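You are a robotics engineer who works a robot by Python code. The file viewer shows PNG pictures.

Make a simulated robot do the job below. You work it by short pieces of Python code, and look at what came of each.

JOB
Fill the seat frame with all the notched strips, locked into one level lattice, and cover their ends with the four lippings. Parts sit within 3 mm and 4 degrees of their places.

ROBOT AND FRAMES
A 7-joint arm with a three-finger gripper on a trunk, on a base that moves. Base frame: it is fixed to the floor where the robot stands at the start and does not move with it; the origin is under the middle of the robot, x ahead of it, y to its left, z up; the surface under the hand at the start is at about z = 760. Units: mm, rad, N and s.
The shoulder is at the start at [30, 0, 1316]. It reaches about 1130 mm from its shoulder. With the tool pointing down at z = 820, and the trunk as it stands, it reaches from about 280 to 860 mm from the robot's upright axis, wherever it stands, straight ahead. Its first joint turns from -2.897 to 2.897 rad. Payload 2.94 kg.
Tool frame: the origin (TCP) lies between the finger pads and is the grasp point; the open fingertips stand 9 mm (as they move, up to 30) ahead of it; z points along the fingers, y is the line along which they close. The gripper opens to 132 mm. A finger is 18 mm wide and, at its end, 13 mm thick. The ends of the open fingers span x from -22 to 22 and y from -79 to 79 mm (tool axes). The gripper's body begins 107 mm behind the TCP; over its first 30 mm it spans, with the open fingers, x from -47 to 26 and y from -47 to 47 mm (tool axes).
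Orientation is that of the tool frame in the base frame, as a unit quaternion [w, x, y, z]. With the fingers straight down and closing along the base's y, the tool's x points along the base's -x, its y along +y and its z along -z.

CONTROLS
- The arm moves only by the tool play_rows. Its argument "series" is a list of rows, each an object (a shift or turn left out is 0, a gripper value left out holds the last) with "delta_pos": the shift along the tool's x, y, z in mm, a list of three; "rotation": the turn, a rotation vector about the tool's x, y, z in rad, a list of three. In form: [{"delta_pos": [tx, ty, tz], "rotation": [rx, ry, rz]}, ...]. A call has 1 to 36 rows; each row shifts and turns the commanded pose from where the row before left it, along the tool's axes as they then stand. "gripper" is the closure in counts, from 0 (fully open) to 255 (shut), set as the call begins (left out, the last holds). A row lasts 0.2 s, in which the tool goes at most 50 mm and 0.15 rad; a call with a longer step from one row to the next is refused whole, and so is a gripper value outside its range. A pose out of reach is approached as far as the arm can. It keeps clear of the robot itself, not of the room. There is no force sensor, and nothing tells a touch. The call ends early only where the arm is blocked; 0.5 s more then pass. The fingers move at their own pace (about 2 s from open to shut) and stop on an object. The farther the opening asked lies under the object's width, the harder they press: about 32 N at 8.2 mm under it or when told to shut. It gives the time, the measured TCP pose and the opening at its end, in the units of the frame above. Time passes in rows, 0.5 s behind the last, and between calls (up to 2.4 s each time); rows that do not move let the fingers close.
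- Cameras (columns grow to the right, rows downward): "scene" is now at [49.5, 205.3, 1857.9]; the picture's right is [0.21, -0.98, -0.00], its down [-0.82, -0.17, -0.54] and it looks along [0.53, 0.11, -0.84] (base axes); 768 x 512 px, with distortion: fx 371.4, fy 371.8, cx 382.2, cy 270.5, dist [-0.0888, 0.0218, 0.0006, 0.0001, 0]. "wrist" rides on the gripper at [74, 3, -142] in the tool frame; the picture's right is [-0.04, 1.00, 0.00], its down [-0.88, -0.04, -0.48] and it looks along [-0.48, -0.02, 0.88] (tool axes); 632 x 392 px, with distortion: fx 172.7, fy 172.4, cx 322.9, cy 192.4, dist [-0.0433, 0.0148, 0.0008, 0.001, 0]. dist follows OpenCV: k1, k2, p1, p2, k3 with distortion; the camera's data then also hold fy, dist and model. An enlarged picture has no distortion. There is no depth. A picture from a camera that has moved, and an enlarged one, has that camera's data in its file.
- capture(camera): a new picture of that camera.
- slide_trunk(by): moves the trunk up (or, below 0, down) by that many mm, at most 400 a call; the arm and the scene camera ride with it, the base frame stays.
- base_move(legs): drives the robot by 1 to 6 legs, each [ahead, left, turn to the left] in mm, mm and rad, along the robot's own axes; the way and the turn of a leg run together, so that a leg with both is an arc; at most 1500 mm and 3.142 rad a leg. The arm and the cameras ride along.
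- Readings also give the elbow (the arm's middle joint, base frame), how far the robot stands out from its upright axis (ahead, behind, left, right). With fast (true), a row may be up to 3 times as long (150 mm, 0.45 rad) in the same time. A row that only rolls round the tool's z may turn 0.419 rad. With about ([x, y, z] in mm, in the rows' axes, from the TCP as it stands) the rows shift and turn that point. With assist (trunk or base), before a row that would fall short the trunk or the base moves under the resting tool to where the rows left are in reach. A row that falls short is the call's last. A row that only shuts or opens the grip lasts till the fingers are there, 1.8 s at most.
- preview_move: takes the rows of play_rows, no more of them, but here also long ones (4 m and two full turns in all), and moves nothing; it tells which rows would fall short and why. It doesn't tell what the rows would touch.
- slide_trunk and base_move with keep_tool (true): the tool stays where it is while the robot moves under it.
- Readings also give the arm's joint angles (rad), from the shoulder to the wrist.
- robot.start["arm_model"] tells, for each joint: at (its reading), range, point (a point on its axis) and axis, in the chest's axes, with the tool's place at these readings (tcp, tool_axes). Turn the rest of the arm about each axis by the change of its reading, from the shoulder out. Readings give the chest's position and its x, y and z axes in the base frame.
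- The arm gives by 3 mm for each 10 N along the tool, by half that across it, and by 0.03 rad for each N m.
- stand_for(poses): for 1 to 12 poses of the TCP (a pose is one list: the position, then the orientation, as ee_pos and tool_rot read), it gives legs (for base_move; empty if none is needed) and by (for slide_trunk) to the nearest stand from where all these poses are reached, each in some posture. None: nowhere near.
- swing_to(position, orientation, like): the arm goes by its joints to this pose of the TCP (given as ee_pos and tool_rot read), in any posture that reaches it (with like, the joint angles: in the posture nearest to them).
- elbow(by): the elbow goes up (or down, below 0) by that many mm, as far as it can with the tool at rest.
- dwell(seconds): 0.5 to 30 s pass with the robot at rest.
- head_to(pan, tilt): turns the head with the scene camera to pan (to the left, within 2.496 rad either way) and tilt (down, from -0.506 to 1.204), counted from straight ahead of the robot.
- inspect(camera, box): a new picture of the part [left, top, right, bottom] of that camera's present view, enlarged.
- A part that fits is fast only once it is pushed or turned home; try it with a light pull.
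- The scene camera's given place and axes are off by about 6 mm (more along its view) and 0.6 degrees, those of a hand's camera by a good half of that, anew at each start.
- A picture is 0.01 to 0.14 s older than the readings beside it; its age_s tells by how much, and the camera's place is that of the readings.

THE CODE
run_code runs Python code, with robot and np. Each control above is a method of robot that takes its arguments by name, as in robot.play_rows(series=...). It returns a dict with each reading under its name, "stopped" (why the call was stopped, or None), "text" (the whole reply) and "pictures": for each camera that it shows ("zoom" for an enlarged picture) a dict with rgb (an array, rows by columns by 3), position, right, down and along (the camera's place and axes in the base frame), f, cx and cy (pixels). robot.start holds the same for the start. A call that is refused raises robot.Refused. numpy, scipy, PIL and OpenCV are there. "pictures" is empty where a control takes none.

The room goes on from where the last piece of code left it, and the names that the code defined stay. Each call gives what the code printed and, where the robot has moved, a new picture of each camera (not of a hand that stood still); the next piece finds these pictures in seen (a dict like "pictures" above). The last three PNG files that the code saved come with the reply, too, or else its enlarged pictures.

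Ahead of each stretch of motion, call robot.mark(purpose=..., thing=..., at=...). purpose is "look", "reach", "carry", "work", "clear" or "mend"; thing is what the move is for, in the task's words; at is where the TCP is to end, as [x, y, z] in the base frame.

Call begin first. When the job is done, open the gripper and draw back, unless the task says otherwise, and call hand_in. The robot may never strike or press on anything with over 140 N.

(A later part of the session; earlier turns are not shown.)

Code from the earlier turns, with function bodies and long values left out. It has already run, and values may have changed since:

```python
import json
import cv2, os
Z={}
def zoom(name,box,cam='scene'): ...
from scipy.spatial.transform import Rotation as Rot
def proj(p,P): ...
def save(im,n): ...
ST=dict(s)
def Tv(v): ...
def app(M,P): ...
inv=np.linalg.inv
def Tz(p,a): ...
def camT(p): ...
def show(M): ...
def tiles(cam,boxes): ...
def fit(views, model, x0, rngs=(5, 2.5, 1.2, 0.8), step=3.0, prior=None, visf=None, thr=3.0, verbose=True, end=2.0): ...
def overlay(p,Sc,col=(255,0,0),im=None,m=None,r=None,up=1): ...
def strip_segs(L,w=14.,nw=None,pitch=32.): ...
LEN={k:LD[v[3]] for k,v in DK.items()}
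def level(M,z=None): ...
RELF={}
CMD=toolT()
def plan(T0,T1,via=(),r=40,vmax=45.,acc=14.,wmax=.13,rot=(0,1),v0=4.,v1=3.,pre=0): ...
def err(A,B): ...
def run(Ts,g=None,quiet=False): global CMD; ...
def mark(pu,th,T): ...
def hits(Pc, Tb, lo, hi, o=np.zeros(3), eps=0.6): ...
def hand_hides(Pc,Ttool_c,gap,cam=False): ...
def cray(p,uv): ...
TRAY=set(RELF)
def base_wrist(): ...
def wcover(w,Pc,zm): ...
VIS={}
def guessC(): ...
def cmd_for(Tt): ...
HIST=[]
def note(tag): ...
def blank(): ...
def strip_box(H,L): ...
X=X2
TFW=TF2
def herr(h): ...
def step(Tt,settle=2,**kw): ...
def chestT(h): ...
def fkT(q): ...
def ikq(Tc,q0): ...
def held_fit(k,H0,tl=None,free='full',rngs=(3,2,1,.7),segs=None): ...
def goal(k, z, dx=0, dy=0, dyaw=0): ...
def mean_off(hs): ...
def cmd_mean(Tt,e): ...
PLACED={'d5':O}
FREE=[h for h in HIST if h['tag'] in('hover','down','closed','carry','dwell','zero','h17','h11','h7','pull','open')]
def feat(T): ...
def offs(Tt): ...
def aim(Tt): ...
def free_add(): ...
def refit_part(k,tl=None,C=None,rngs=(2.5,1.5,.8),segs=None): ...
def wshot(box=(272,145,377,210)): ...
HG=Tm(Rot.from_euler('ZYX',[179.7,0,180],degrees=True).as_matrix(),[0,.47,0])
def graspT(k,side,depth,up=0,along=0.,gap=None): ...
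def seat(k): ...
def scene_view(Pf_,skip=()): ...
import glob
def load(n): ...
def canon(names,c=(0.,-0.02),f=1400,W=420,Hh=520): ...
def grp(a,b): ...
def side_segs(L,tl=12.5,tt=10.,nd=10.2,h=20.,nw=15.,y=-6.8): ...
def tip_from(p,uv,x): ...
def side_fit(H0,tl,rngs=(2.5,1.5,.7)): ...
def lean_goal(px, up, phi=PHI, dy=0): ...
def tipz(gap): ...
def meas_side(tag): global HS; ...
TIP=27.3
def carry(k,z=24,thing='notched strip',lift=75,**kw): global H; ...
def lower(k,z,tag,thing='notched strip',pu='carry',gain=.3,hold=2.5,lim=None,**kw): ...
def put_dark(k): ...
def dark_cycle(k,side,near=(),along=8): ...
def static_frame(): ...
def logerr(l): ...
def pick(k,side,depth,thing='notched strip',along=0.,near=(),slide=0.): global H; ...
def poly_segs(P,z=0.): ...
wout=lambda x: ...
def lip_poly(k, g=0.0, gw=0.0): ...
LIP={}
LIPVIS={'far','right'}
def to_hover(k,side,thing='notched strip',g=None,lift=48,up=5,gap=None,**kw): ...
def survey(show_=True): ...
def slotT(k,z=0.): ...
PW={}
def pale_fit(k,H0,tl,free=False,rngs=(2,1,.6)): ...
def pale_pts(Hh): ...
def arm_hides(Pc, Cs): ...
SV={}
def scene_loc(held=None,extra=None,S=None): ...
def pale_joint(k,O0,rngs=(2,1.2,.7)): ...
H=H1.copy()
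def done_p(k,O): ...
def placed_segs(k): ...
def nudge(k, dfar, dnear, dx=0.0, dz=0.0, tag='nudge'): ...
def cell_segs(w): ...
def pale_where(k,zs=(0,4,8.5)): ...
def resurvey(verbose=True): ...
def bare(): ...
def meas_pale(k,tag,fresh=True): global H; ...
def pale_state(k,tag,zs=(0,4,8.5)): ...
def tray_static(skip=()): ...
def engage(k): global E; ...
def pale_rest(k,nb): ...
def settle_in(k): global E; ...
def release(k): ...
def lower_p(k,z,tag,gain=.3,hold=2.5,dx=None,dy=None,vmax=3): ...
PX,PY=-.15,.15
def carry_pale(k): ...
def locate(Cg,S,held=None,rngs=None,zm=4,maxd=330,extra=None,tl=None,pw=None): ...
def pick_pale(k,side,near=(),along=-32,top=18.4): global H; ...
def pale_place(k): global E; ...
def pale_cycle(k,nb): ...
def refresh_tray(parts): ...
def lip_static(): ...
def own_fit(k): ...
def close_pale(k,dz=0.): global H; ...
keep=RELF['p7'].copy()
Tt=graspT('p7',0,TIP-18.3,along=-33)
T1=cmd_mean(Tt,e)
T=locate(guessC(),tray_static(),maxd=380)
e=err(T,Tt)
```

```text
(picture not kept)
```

```python
T=locate(guessC(),bare(),maxd=430); note('lost')
zz=zoom('x',[240,255,315,305]); zz2=zoom('x2',[240,330,315,380]); save(np.vstack([zz['rgb'],zz2['rgb']]),'o1.png')
fs=sorted(glob.glob('pics/*_zoom.json'),key=lambda f:int(os.path.basename(f).split('_')[0]))
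G2=[]
for f in fs[-70:]:
    j=json.load(open(f)); pos=tuple(j['position'])
    if pos[2]<1300:
        if not G2 or G2[-1][0]!=pos: G2.append((pos,[]))
        G2[-1][1].append(os.path.basename(f)[:-5])
print([(g[0],len(g[1])) for g in G2])
save(np.hstack([canon(g[1],W=420,Hh=620) for g in G2[-3:-1]]),'o2.png')
```

```text
loc n 279 mad 0.025 d [ 0.3 -0.8 -0.2 -0.   0.1  0. ] [((766.9, -54.2, 994.7), 9), ((765.8, -53.1, 984.3), 9), ((765.4, -53.2, 976.5), 11), ((765.1, -53.9, 976.4), 10), ((601.3, 715.4, 962.6), 3), ((601.1, 713.6, 949.7), 3), ((601.3, 714.0, 948.3), 4), ((770.3, -84.2, 994.1), 7)]
at 284 s; pictures: o1.png, o2.png
```

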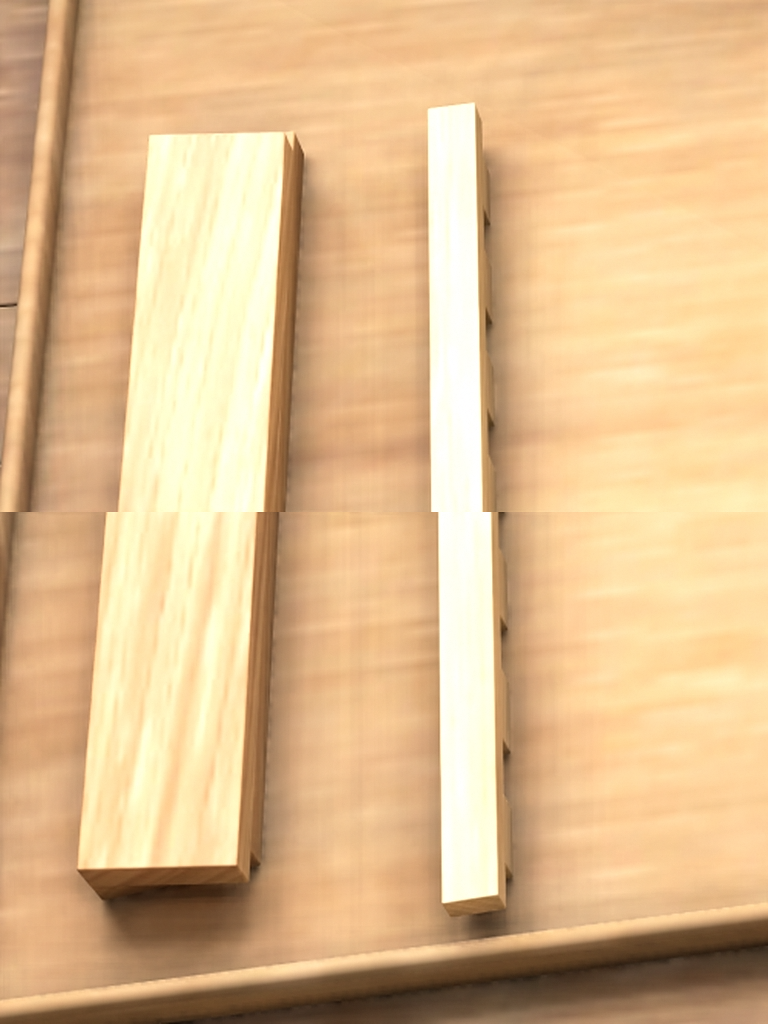

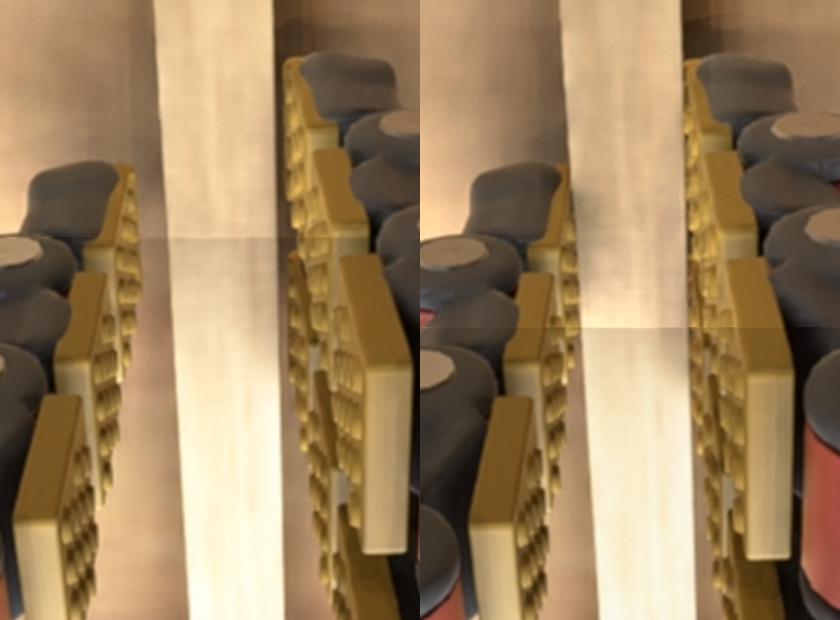

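```python
scene_loc(S=np.vstack([bare(),app(LIP['right'],poly_segs(lip_poly('right',-.5,-.23)))]),extra=app(RELF['p7'],[(x,-15,0) for x in range(-185,166,15)]))
def onz(p,uv,z,C):
    Ci=inv(C); d=Ci[:3,:3]@cray(p,uv); o=Ci[:3,3]; return o+d*(z-o[2])/d[2]
A=onz(Z['x'],(452,106),-20,SV['C']); B=onz(Z['x2'],(471,387),-20,SV['C']); print(A,B,np.linalg.norm(A-B))
RELF['p7']=Tz((A+B)/2,np.arctan2(*(A-B)[1::-1])); TRAY.add('p7'); refresh_tray(['p7']); print(show(RELF['p7']))
Tt=graspT('p7',0,0,up=5,along=-2,gap=22); T1=aim(Tt); a=CMD[:3,3]; b=T1[:3,3]; zt=a[2]+14
mark('mend','notched strip',T1); run(plan(CMD,T1,via=[np.r_[a[:2],zt],np.r_[b[:2],zt]],r=[14,35],rot=(.05,.95))+[T1.copy()],g=212)
T=locate(guessC(),tray_static(),maxd=380); note('hover'); free_add(); print(err(T,Tt))
Tt=graspT('p7',0,TIP-17.7,along=-2); e=offs(Tt); e=e+.3*(herr(FREE[-1])-e); T1=cmd_mean(Tt,e)
mark('mend','notched strip',T1); run(plan(CMD,T1,via=[np.r_[T1[:2,3],CMD[2,3]-1.5]],r=1.5,acc=3,vmax=4,v0=2,v1=1.5)+[T1.copy()],quiet=True)
T=locate(guessC(),tray_static(),maxd=380); note('down'); e=err(T,Tt); print('down err',e,ST['ee_pos']); blank()
```

```text
scene n 772 mad 0.044 [118.69 701.25 -20.  ] [-202.5   685.67  -20.  ] 321.5726414094976
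scene n 772 mad 0.044 p7 [0.43 0.43] -0.05 438
p=[-41.5  693.91 -20.  ] ypr=[2.73 0.   0.  ]
rows 24 t 289.6 gap 21.7 pos [695.3, 713.1, 821.0] meas-cmd [ 0.49 -2.24  1.98  0.3  -0.02  0.  ]
loc n 272 mad 0.056 d [-0.1  0.9 -0.8 -0.  -0.  -0.1] [ 0.15 -3.07 -0.33  0.21  0.    0.08]
loc n 269 mad 0.057 d [ 0.  -0.6 -0.5  0.   0.  -0. ] down err [ 0.31 -1.71 -0.19  0.19 -0.03  0.06] [695.1, 716.3, 804.6]
at 291 s; pictures: scene, wrist, o1.png
```

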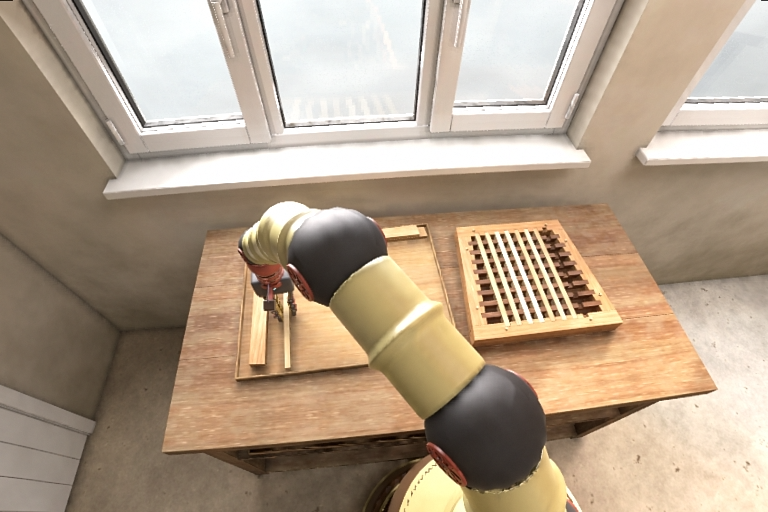

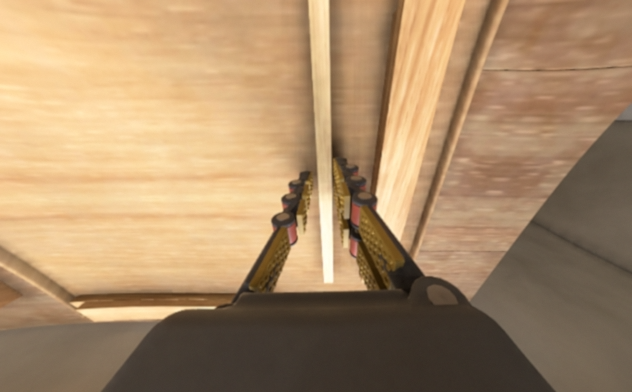

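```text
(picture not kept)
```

```python
H=inv(T)@RELF['p7']; H[1,3]=.4; H[:3,:3]=HG[:3,:3]@Rot.from_euler('y',-np.arcsin((HG[:3,:3].T@H[:3,:3])[2,0])).as_matrix()
mark('mend','notched strip',CMD); run([CMD.copy()]*5,g=255)
w=base_wrist(); tl=tiles('wrist',wcover(w,pale_pts(H),4)); H=pale_fit('p7',H,tl); print(show(H))
T1=CMD@Tz([0,0,-12],0); mark('carry','notched strip',aim(goal('p7',25))); run(plan(CMD,T1,acc=3,vmax=5,v0=1.5,v1=4))
w=base_wrist(); tl=tiles('wrist',wcover(w,pale_pts(H),4)); H1=pale_fit('p7',H,tl,free=True,rngs=(3,2,1,.6)); print(show(H1))
save(canon(tl,W=500),'o1.png')
```

```text
rows 5 t 292.9 gap 13.9 pos [695.3, 716.3, 804.6] meas-cmd [ 0.82 -0.52  0.02  0.29 -0.02  0.04]
pale n [127 129   0   0] mad 0.025 w 13.92 p=[ 1.09  0.11 17.52] ypr=[179.77  -0.04 180.  ]
rows 3 t 293.9 gap 13.9 pos [693.9, 718.1, 818.1] meas-cmd [-0.56  1.22  1.52  0.29 -0.02  0.04]
pale n [126 127   0   0] mad 0.022 w 13.92 p=[ 3.35  0.09 17.92] ypr=[179.76   0.41 180.  ]
at 294 s; pictures: scene, wrist, o1.png
```

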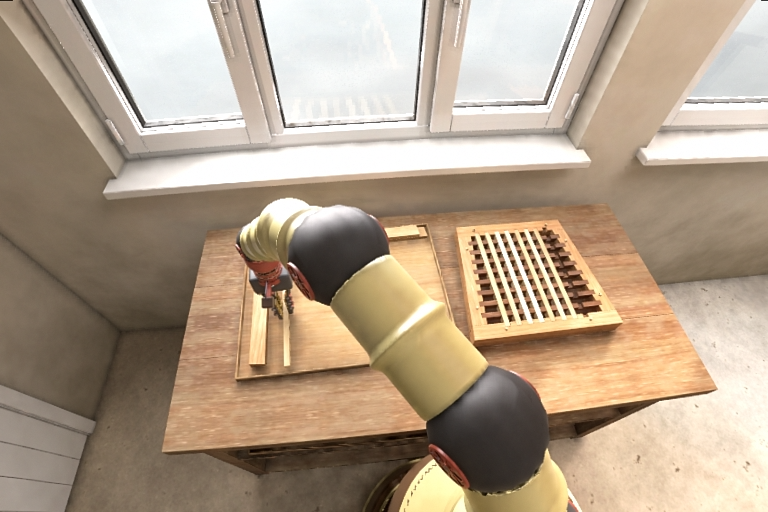

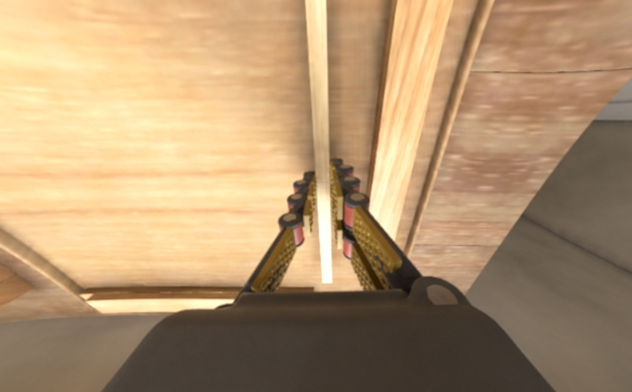

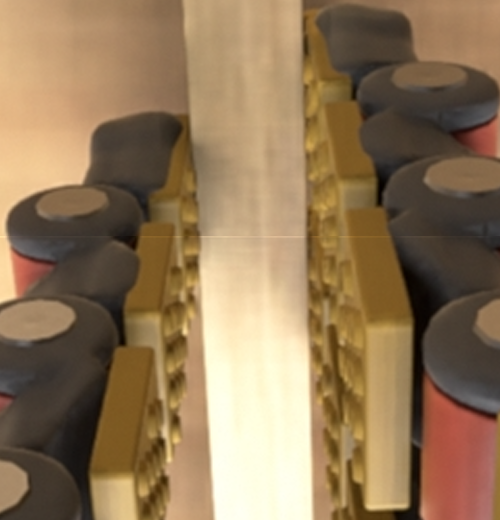

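```python
BODY=((-50,-50,-135),(20,50,-110))
def pale_fit(k,H0,tl,free=False,rngs=(2,1,.6)):
    Xi=inv(X)
    def vis(x,_,Pc):
        Pt=app(X,Pc); return ((Pt[:,0]>26)|(Pt[:,0]<-30))&~hits(Pc,Xi,*BODY)
    w0=PW.get(k,13.9); wt=np.array([.05,.02,.1 if free else 30,300,3 if free else 3000,1,30 if free else .02])
    x,info=fit([tl],lambda x,_:app(Xi@H0@Tv(x[:6]),strip_segs(322.,w0+x[6])),np.zeros(7),rngs=rngs,step=1.5,visf=vis,verbose=False,prior=lambda v:v*wt)
    if not free: PW[k]=w0+x[6]
    I=info['IF'][0][0][info['M'][0][:,0].astype(int)]
    print('pale n',np.bincount(I,minlength=4),'mad',np.median(np.abs(info['R'][0])).round(3),'w',round(w0+x[6],2),end=' ')
    return H0@Tv(x[:6])
def pale_joint(k,O0,rngs=(2,1.2,.7)):
    Cs=[VIS['C'],SV['C']]; T=VIS['T']; gap=ST['finger_gap']
    def vis(x,j,Pc):
        if j==0:
            Pt=app(X,Pc); return ((Pt[:,0]>26)|(Pt[:,0]<-30))&~hits(Pc,inv(X),*BODY)
        return ~hand_hides(Pc,Cs[1]@T,gap,True)&~arm_hides(Pc,Cs[1])
    x,info=fit([VIS['tl'],SV['tl']],lambda x,j:app(Cs[j]@O0@Tv(x[:6]),strip_segs(322.,13.9+x[6+j])),np.zeros(8),rngs=rngs,step=1.5,visf=vis,verbose=False,prior=lambda v:v*[.05,.02,.05,300,3,1,.3,.3])
    print('joint n',[np.bincount(info['IF'][j][0][info['M'][j][:,0].astype(int)],minlength=4) for j in (0,1)],'mad',[float(np.median(np.abs(r)).round(3)) for r in info['R'] if len(r)],x[6:],end=' ')
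    return O0@Tv(x[:6])
H[0,3]=-1.7; H=pale_fit('p7',H,tl); print(show(H)); TRAY.discard('p7')
Tt=goal('p7',25.5,dx=PX,dy=PY); T1=aim(Tt); a=CMD[:3,3]; b=T1[:3,3]; zt=b[2]+22
run(plan(CMD,T1,via=[np.r_[a[:2],zt],np.r_[b[:2],zt]],r=[40,22],vmax=42,acc=9,rot=(.05,.95))+[T1.copy()])
if ST['finger_gap']>13:
    O,E=meas_pale('p7','carry'); free_add()
    if np.abs(E[:,:2]).max()<4:
        O,E=lower_p('p7',16.5,'h17',gain=.15)
        if E[:,2].max()<19.3:
            free_add(); O,E=lower_p('p7',6.8,'h7',gain=.3,hold=5)
blank()
```

```text
pale n [158 158   7   0] mad 0.031 w 13.87 p=[-4.13  0.12 17.52] ypr=[ 179.77   -0.04 -180.  ]
rows 28 t 300.6 gap 13.9 pos [872.5, -71.1, 851.2] meas-cmd [-1.83 -1.56  1.36  0.17 -0.13 -0.12]
loc n 228 mad 0.036 d [-0.5 -0.8 -1.  -0.1  0.   0. ] scene n 500 mad 0.036 joint n [array([159, 161,   7,   0]), array([133, 112,   7,   0])] mad [0.025, 0.032] [ 0.2  -0.15] 
  carry H p=[-2.96  0.17 17.36] ypr=[ 179.76    0.1  -180.  ] | far [-2.16 -2.1  26.51] near [-2.16 -1.69 24.6 ] gap 13.9
loc n 207 mad 0.025 d [-0.3 -0.9  0.2 -0.1  0.2  0. ] scene n 498 mad 0.037 joint n [array([159, 159,   7,   0]), array([133, 110,   7,   0])] mad [0.039, 0.029] [ 0.15 -0.15] 
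  h17 H p=[-2.99  0.16 17.06] ypr=[ 179.77    0.08 -180.  ] | far [-0.14  0.23 16.31] near [-0.13  0.71 17.78] gap 13.9
  err [ 0.06  0.34  0.26 -0.03  0.24 -0.07]
loc n 194 mad 0.023 d [ 0.4  0.1  0.9 -0.1 -0.   0.1] scene n 498 mad 0.034 joint n [array([159, 159,   7,   0]), array([132, 110,   7,   0])] mad [0.028, 0.027] [ 0.2  -0.13] 
  h7 H p=[-2.63  0.18 17.14] ypr=[ 179.75    0.12 -180.  ] | far [-0.25 -0.53  9.64] near [-0.25 -0.36  9.26] gap 13.9
  err [ 0.25 -0.62  2.72  0.02 -0.03 -0.05]
at 303 s; pictures: scene, wrist, o1.png
```

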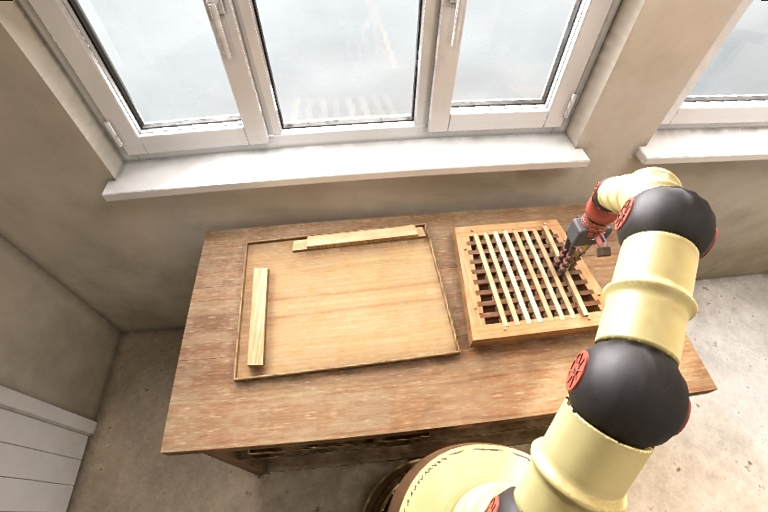

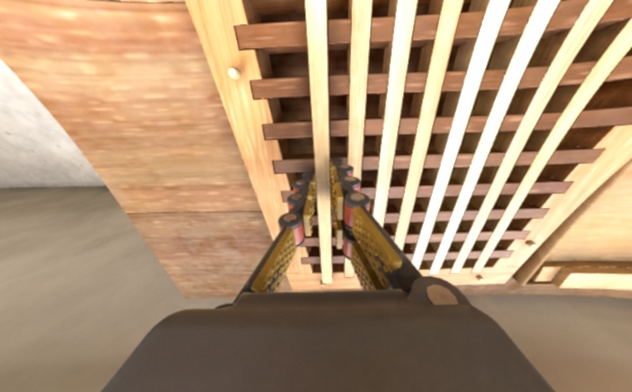

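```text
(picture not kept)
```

```python
O,E=nudge('p7',.9,.8,dx=.1,dz=1.3); blank()
```

```text
loc n 194 mad 0.024 d [ 0.4  0.   0.9 -0.1  0.   0.1] scene n 497 mad 0.035 joint n [array([159, 159,   7,   0]), array([133, 110,   7,   0])] mad [0.028, 0.028] [ 0.17 -0.16] 
  nudge H p=[-2.58  0.17 16.99] ypr=[ 179.75    0.1  -180.  ] | far [-0.2  -0.46  9.55] near [-0.2  -0.18  9.66] gap 13.9
at 304 s; pictures: scene, wrist, o1.png
```

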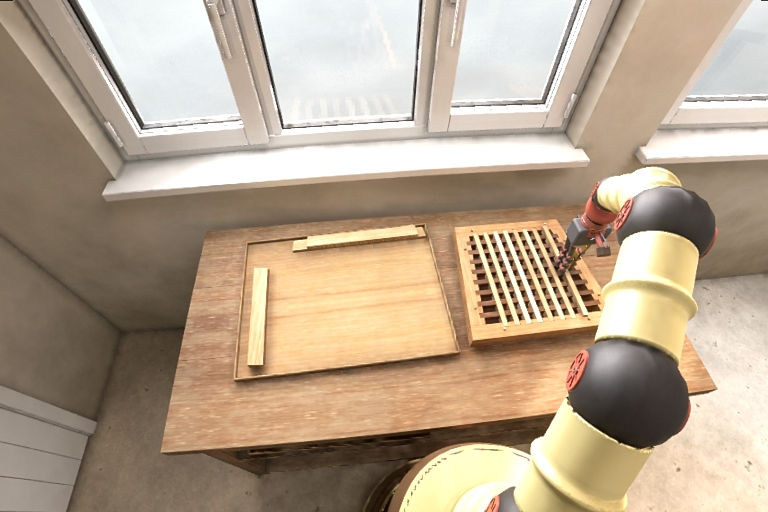

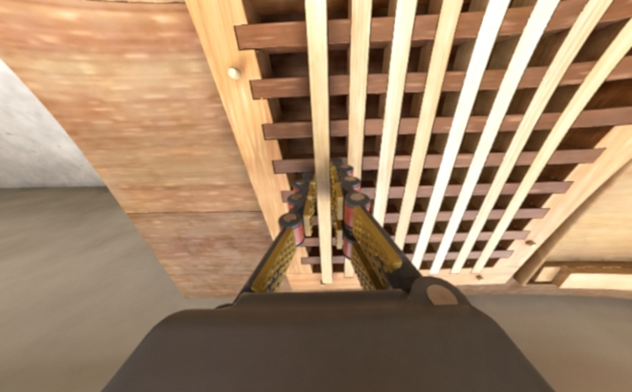

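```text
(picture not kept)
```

```python
for k in PLACED:
    if k[0]=='d':
        C=SV['C']; T0=level(PLACED[k],0.)
        S=np.array([[(s_*LEN[k]/2,-5,0),(s_*LEN[k]/2,5,0)] for s_ in (1,-1)])
ims=[]
for c in [(-160,-112),(160,-112),(-122,-112),(122,-112)]:
    uv=proj(SV['tl'][0],app(camT(SV['tl'][0])@SV['C'],[c[0],c[1],3]))
sc=robot.capture(camera='scene')['pictures']['scene']
for c in [(-140,-112),(140,-112)]:
    u,v=proj(sc,app(camT(sc)@SV['C'],[c[0],c[1],3])); ims.append(zoom('x',[int(u-21),int(v-14),int(u+21),int(v+14)])['rgb'])
save(np.vstack(ims),'o1.png')
za=zoom('w',[265,0,370,65],'wrist'); zb=zoom('w2',[265,60,370,125],'wrist'); zc=zoom('w3',[275,235,380,300],'wrist')
save(np.vstack([za['rgb'],zb['rgb'],zc['rgb']]),'o2.png')
```

```text
at 304 s; pictures: o1.png, o2.png
```

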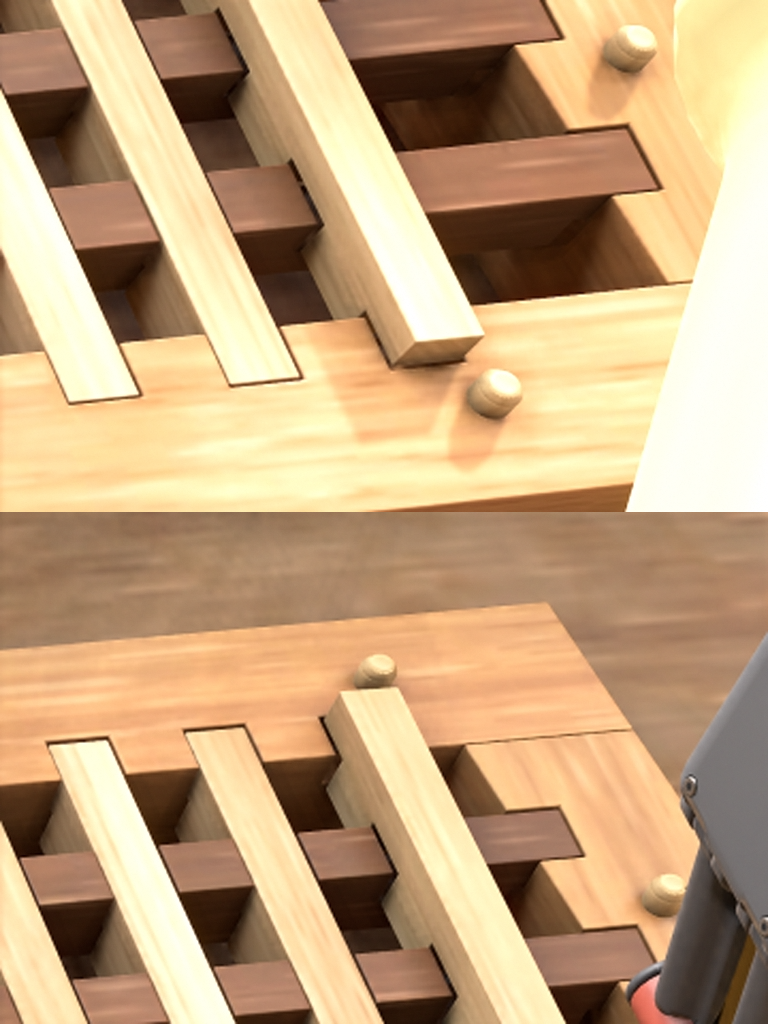

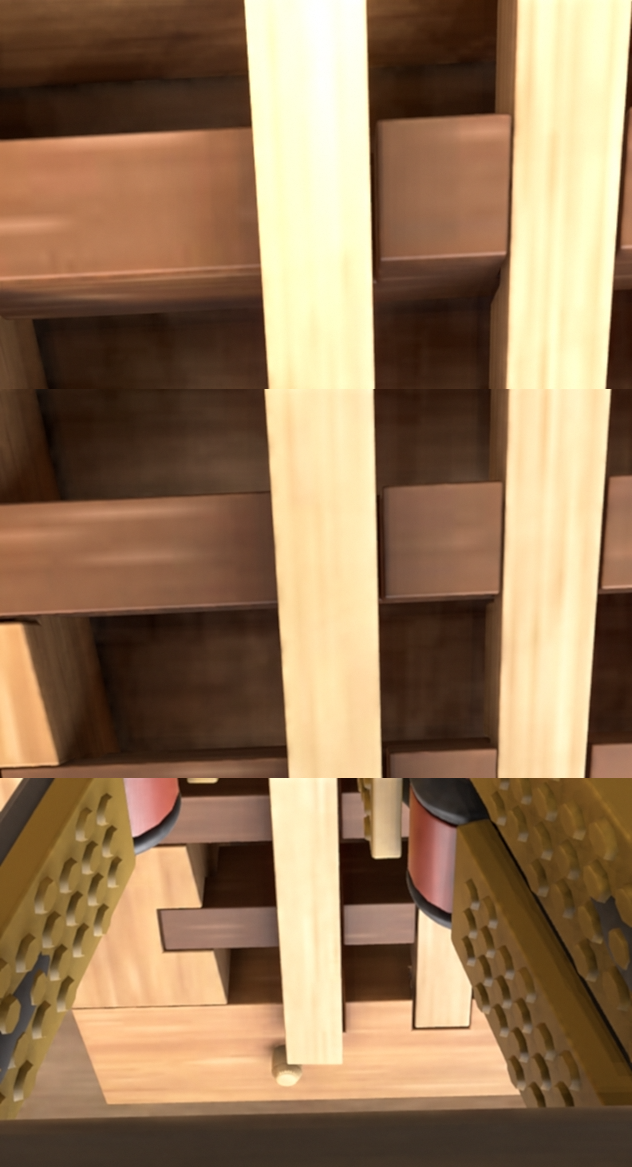

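```python
O,E=nudge('p7',1.0,.7,dx=0,dz=.3); print(herr(HIST[-1]),offs(VIS['T'])); blank()
```

```text
loc n 195 mad 0.018 d [-0.4  0.3 -0.  -0.1  0.   0.1] scene n 497 mad 0.036 joint n [array([160, 160,   7,   0]), array([133, 111,   7,   0])] mad [0.036, 0.028] [ 0.15 -0.17] 
  nudge H p=[-2.42  0.17 16.89] ypr=[ 179.75    0.09 -180.  ] | far [-0.57  0.49  9.66] near [-0.57  0.77  9.77] gap 13.9
[-0.21 -0.78  1.87  0.16  0.2  -0.19] [-0.26  0.43  0.68  0.22  0.12 -0.05]
at 304 s; pictures: scene, wrist, o1.png
```

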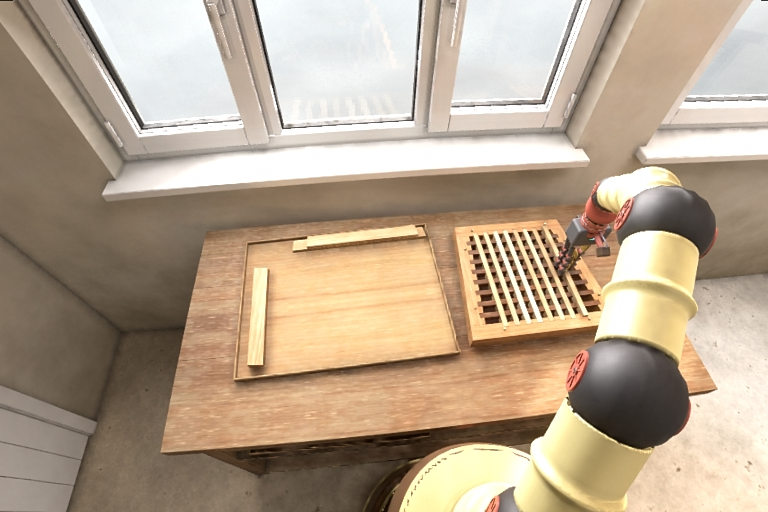

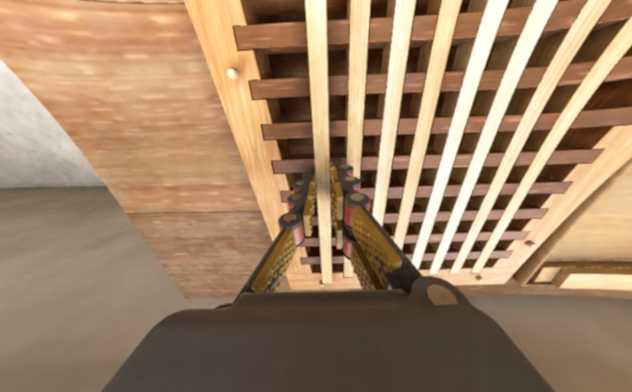

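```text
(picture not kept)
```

```python
A=TFW@slotT('p7',8); T1=A@Tz([.4,-1.4,0],0)@inv(A)@CMD; mark('work','notched strip',T1); run([T1,T1.copy()],quiet=True)
print(release('p7'))
zs=zoom('fs',[530,215,620,275]); zs2=zoom('fs',[540,280,615,330]); save(np.vstack([zs['rgb'],zs2['rgb']]),'o1.png')
```

```text
rows 1 t 305.5 gap 18.8 pos [875.3, -67.7, 835.1] meas-cmd [-0.9   0.76  2.9   0.3   0.25 -0.24]
loc n 194 mad 0.032 d [ 0.3 -0.7 -0.6 -0.2 -0.   0. ] scene n 491 mad 0.035 
  lies: far [-0.15  0.55  0.4 ] near [-0.15  0.34  0.3 ] [148, 100]
True
at 306 s; pictures: scene, wrist, o1.png
```

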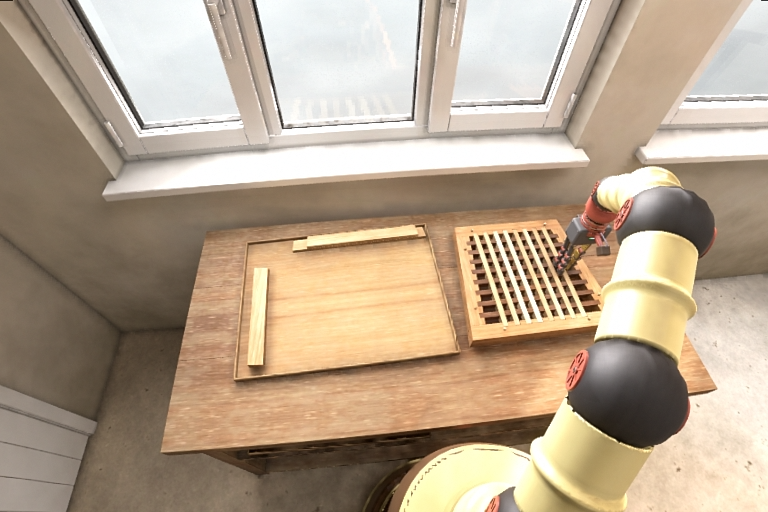

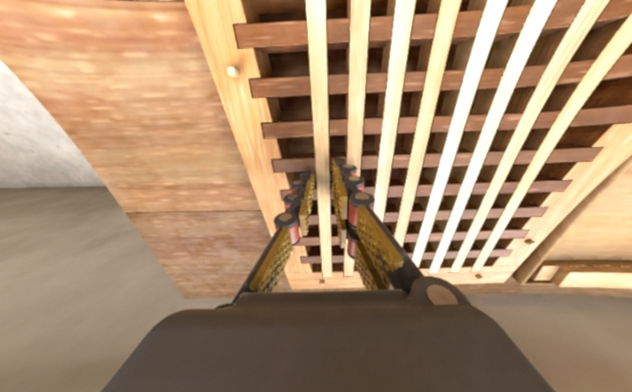

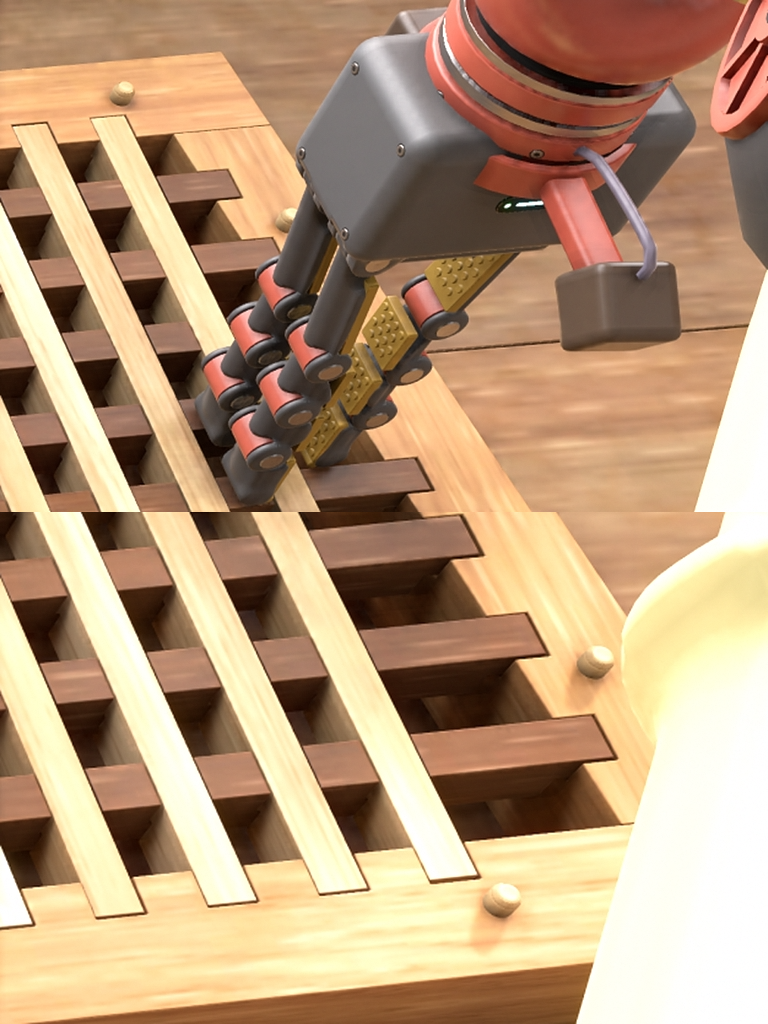

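```python
GY={'right':np.radians(6),'left':np.radians(-6),'far':-np.pi/2,'near':-np.pi/2}
PLC={'right':(0,-170),'left':(0,170),'far':(170,0),'near':(-170,0)}
GL={'right':-.45,'left':-.45,'far':-.1,'near':-.1}
def lsegs(k,gw=-.15,g=None): return app(inv(Tz([0,0,0],GY[k])),poly_segs(lip_poly(k,GL[k] if g is None else g,gw)))
LH={k:np.abs(lsegs(k)[:,:,0]).mean() for k in GY}
_slot=slotT
def slotT(k,z=0.): return Tz([*PLC[k],12+z],GY[k]) if k in PLC else _slot(k,z)
for k in LIP: RELF[k]=LIP[k]@Tz([0,0,0],GY[k])
DONE_L={}
def lpts(k,T): return app(T,[(x,y,0) for x in np.arange(-LH[k]-4,LH[k]+6,8.) for y in (-21,0,21)])
def ltip(gap): return tipz(gap)-.7
def lgrasp(k,depth,gap=40,dy=0.): return RELF[k]@Tz([0,dy,ltip(gap)-depth],0)@inv(HG)
def lip_loc(k,Hg):
    # the hand's pose against the lying lipping, with the readings as a prior
    return locate(guessC(),np.vstack([app(RELF[j],lsegs(j)) for j in LIPVIS]+[bare()]),maxd=380)
def lip_hover(k,g=162,lift=40,up=6):
    Tt=lgrasp(k,-up,48); T1=aim(Tt); a=CMD[:3,3]; b=T1[:3,3]; zt=max(a[2]+lift,b[2]+20)
    L=np.linalg.norm((a-b)[:2])+(zt-a[2])+(zt-b[2])-22
    Ts=plan(CMD,T1,via=[np.r_[a[:2],zt],np.r_[b[:2],zt]],r=[24,30],rot=(25/L,1-12/L),wmax=.145)+[T1.copy()]
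    mark('reach','lipping',T1); run(Ts,g=g)
    T=lip_loc(k,None); note('hover'); free_add(); print('hover err',err(T,Tt),ST['joint angles'])
lip_hover('right')
zw=zoom('fw',[220,0,430,300],'wrist'); save(overlay(zw,app(VIS['C']@RELF['right'],lsegs('right')),up=2),'o1.png')
resurvey()
```

```text
rows 27 t 311.9 gap 48.1 pos [690.1, 787.0, 826.3] meas-cmd [ 1.34 -1.15  0.3   0.16  0.07 -0.19]
loc n 188 mad 0.065 d [ 0.   0.5 -1.   0.  -0.   0. ] hover err [ 0.52 -2.27 -0.72  0.11  0.08 -0.08] [-0.853, 0.768, 0.433, 1.056, 0.0, 0.876, 0.665]
scene n 712 mad 0.049 
 d5 [0.09 0.21 0.06] d6 [0.15 0.51 0.07] d7 [0.29 0.35 0.05] d4 [0.05 0.01 0.08] d3 [0.01 0.53 0.05] d2 [0.12 0.29 0.08] d1 [0.15 0.48 0.1 ] d0 [0.23 0.62 0.08] p0 [0.16 0.2  0.04] p1 [-0.1   0.15  0.03] p2 [-0.    0.13 -0.03] p3 [-0.15  0.13 -0.02] p4 [-0.15  0.1  -0.06] p5 [-0.15  0.11  0.03] p6 [-0.15  0.1   0.04] p7 [-0.15  0.05  0.05]
 frame by scene p=[863.74  40.82 802.65] ypr=[ 9.44 -0.24  0.1 ]
at 312 s; pictures: scene, wrist, o1.png
```

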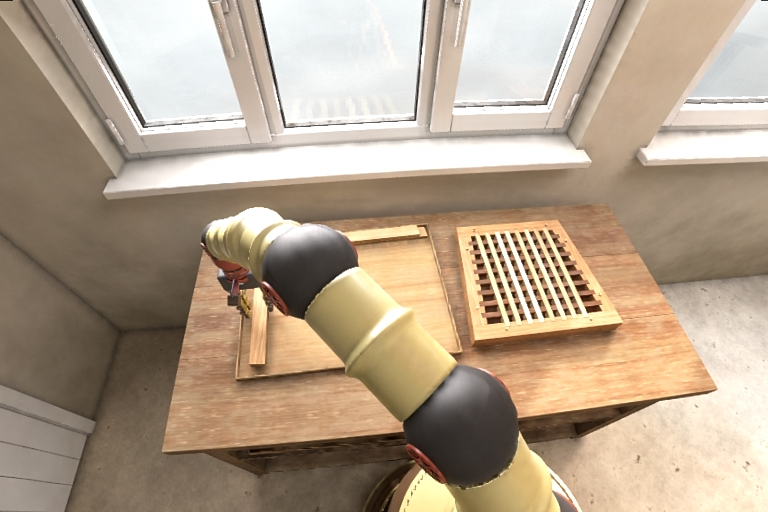

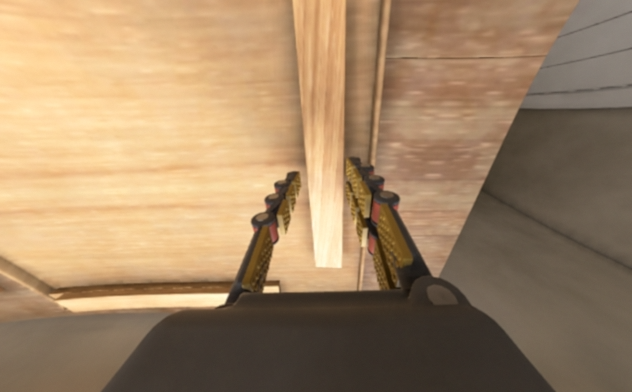

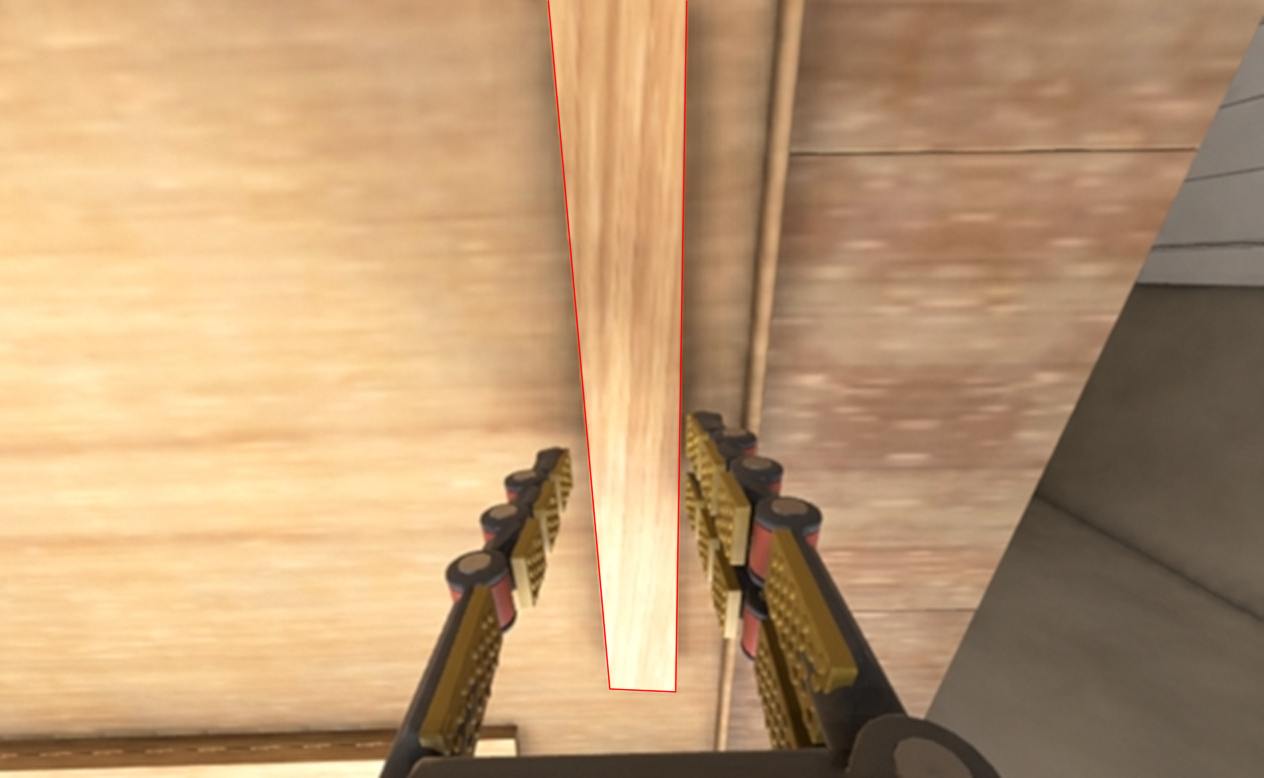

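```python
def lip_fit(k,H0,tl,free=False,rngs=(2.5,1.2,.6)):
    Xi=inv(X)
    def vis(x,_,Pc): return ~hand_hides(Pc,Xi,ST['finger_gap']-1)&~hits(Pc,Xi,*BODY)
    wt=np.array([.05,.02,.1 if free else 30,300,3 if free else 3000,1,30 if free else .02]); w0=PW.get(k,-.15)
    x,info=fit([tl],lambda x,_:app(Xi@H0@Tv(x[:6]),lsegs(k,w0+x[6])),np.zeros(7),rngs=rngs,step=1.5,visf=vis,verbose=False,prior=lambda v:v*wt)
    if not free: PW[k]=w0+x[6]
    print('lip n',np.bincount(info['IF'][0][0][info['M'][0][:,0].astype(int)],minlength=4),'mad',np.median(np.abs(info['R'][0])).round(3),'gw',round(w0+x[6],2),end=' ')
    return H0@Tv(x[:6])
def hand_boxes(gap,cam=False):
    h=gap/2; B=[BODY]
    for sy,xw in ((1,23.5),(-1,11)):
        for (y0,y1,z0,z1) in [(-.7,15,5,32),(-.7,25,-50,10),(0,36,-80,-45),(0,45,-107,-75)]:
            yy=sorted([sy*(h+y0),sy*(h+y1)]); B.append(((-xw,yy[0],z0),(xw,yy[1],z1)))
    if cam: B+=[((40,-22,-185),(100,25,-125)),((-50,-50,-330),(50,50,-105))]
    return B
def lip_down(k,depth=10.5,dy=0.):
    Tt=lgrasp(k,depth,dy=dy); e=offs(Tt); e=e+.4*(herr(FREE[-1])-e); T1=cmd_mean(Tt,e)
    mark('reach','lipping',T1); run(plan(CMD,T1,via=[np.r_[T1[:2,3],CMD[2,3]-2.5]],r=2.5,acc=3,vmax=5,v0=2,v1=1.5),quiet=True)
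    T=lip_loc(k,None); note('down'); e=err(T,Tt); print('down err',e,ST['ee_pos']); return e
def lip_close(k,dz=0.):
    global H
    T=VIS['T']@Tz([0,0,dz],0)
    if dz: run([CMD@Tz([0,0,dz],0)],quiet=True); T=lip_loc(k,None); print('depth',ltip(40)-(inv(T)@RELF[k])[2,3])
    H=inv(T)@RELF[k]; H[1,3]=.4; H[:3,:3]=HG[:3,:3]@Rot.from_euler('y',-np.arcsin((HG[:3,:3].T@H[:3,:3])[2,0])).as_matrix()
    run([CMD.copy()]*4,g=255); LIPVIS.discard(k)
    w=base_wrist(); tl=tiles('wrist',wcover(w,lpts(k,inv(X)@H),4)); H=lip_fit(k,H,tl); print(show(H))
def lip_lift(k,h=12):
    T1=CMD@Tz([0,0,-h],0); mark('carry','lipping',aim(goal(k,14))); run(plan(CMD,T1,acc=3,vmax=5,v0=1.5,v1=4))
    w=base_wrist(); tl=tiles('wrist',wcover(w,lpts(k,inv(X)@H),4)); H1=lip_fit(k,H,tl,free=True,rngs=(3,2,1,.6)); print(show(H1)); return H1,tl
e=lip_down('right')
if abs(e[2])<2.5 and abs(e[1])<3:
    lip_close('right',e[2] if abs(e[2])>1 else 0.); H1,tl=lip_lift('right')
zs=zoom('fs',[225,300,315,380]); save(zs['rgb'],'o1.png')
```

```text
loc n 201 mad 0.034 d [-1.7 -0.9 -0.3 -0.   0.  -0. ] down err [-1.53 -0.43  0.78  0.14  0.1  -0.06] [689.5, 789.7, 811.0]
rows 4 t 314.9 gap 39.6 pos [689.1, 789.6, 811.0] meas-cmd [ 0.91  0.12  1.23  0.24 -0.1  -0.24]
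lip n [ 24 150   0 168] mad 0.065 gw -0.15 p=[-0.03  0.21 19.38] ypr=[179.74   0.1  180.  ]
rows 3 t 316.0 gap 39.6 pos [687.8, 790.0, 822.1] meas-cmd [-0.36  0.47  0.33  0.13 -0.11 -0.24]
lip n [ 24 153   0 171] mad 0.027 gw -0.15 p=[-1.35  0.21 19.45] ypr=[179.74  -0.23 180.  ]
at 316 s; pictures: scene, wrist, o1.png
```

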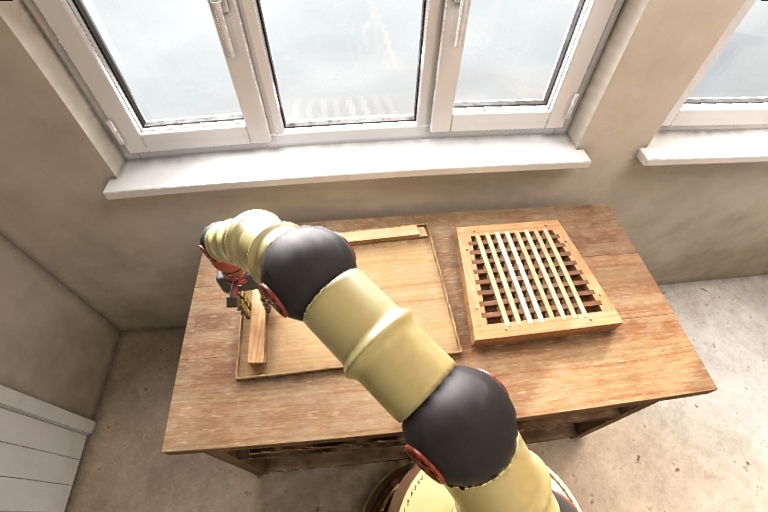

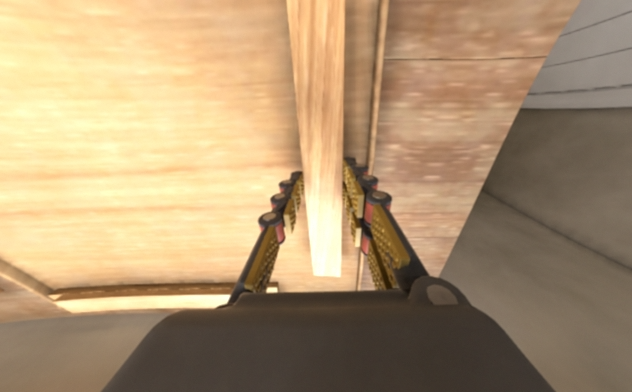

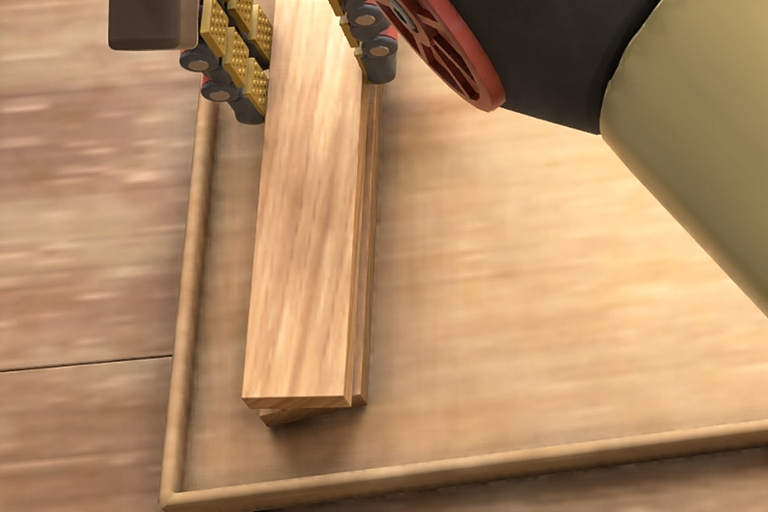

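```python
def lbox(k,T): return (T,(-LH[k]-3,-21.5,-12),(LH[k]+3,21.5,1))
def lip_model():
    S=static_frame()
    if DONE_L:
        keep=np.ones(len(S),bool); M=S.mean(1)
        for j in DONE_L:
            q=app(inv(slotT(j)),M); keep&=~((np.abs(q[:,0])<LH[j]+3)&(np.abs(q[:,1])<22))
        S=np.vstack([S[keep]]+[app(DONE_L[j],lsegs(j))[[1,3] if j in('left','right') else [0,2]] for j in DONE_L])
    return S
def lip_joint(k,O0,rngs=(2,1.2,.7),wz=.05):
    Cs=[VIS['C'],SV['C']]; T=VIS['T']; gap=ST['finger_gap']
    def vis(x,j,Pc):
        if j==0: return ~hand_hides(Pc,inv(X),gap-1)
        return ~hand_hides(Pc,Cs[1]@T,gap,True)&~arm_hides(Pc,Cs[1])
    x,info=fit([VIS['tl'],SV['tl']],lambda x,j:app(Cs[j]@O0@Tv(x[:6]),lsegs(k,-.15+x[6+j])),np.zeros(8),rngs=rngs,step=1.5,visf=vis,verbose=False,prior=lambda v:v*[.05,.02,wz,300,3,1,2,2])
    print('joint n',[np.bincount(info['IF'][j][0][info['M'][j][:,0].astype(int)],minlength=4) for j in (0,1)],'mad',[float(np.median(np.abs(r)).round(3)) for r in info['R'] if len(r)],x[6:],end=' ')
    return O0@Tv(x[:6])
DOW={'right':100.55,'left':100.55,'far':120,'near':120}
def lip_report(k,O,tag):
    E=app(inv(slotT(k))@O,[(DOW[k],0,-12),(-DOW[k],0,-12)])-[[DOW[k],0,-12],[-DOW[k],0,-12]]
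    print('\n ',tag,'H',show(H),'| holes (along, across, up): +end',E[0],'-end',E[1],'gap',ST['finger_gap']); return E
def meas_lip(k,tag,fresh=True,rngs=(2,1.2,.7)):
    global H
    S=lip_model()
    if fresh: T=locate(guessC(),S,held=lbox(k,inv(X)@H),maxd=400,extra=lpts(k,inv(X)@H)); note(tag)
    T=VIS['T']; O=T@H
    scene_loc(S=S,held=lbox(k,O),extra=lpts(k,O))
    O=lip_joint(k,O,rngs); H=inv(T)@O; return O,lip_report(k,O,tag)
def lip_carry(k,z=12.5,**kw):
    Tt=goal(k,z,**kw); T1=aim(Tt); a=CMD[:3,3]; b=T1[:3,3]; zt=b[2]+24
    Ts=plan(CMD,T1,via=[np.r_[a[:2],zt],np.r_[b[:2],zt]],r=[42,24],vmax=42,acc=9,rot=(.08,.93))+[T1.copy()]
    mark('carry','lipping',T1); run(Ts)
    if ST['finger_gap']<38: print('LOST'); return None,None
    O,E=meas_lip(k,'carry'); free_add(); print('  err',err(VIS['T'],Tt)); return O,E
H=H1; O,E=lip_carry('right')
zs=zoom('fs',[535,210,655,290]); save(overlay(zs,app(SV['C']@O,lsegs('right'))),'o1.png')
```

```text
rows 31 t 323.0 gap 39.6 pos [886.4, -128.2, 851.2] meas-cmd [-1.29 -2.49  0.3   0.2  -0.18 -0.16]
loc n 1028 mad 0.071 d [-0.7 -0.7  0.   0.   0.  -0. ] scene n 1966 mad 0.066 joint n [array([ 24, 151,   0, 171]), array([ 24, 110,   0,  59])] mad [0.036, 0.053] [0.05 0.09] 
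  carry H p=[-0.54  0.28 18.66] ypr=[179.73  -0.33 179.99] | holes (along, across, up): +end [-0.44 -2.23 13.78] -end [-0.44 -1.85 13.57] gap 39.6
  err [ 0.53 -2.05  0.39 -0.01 -0.16 -0.12]
at 323 s; pictures: scene, wrist, o1.png
```

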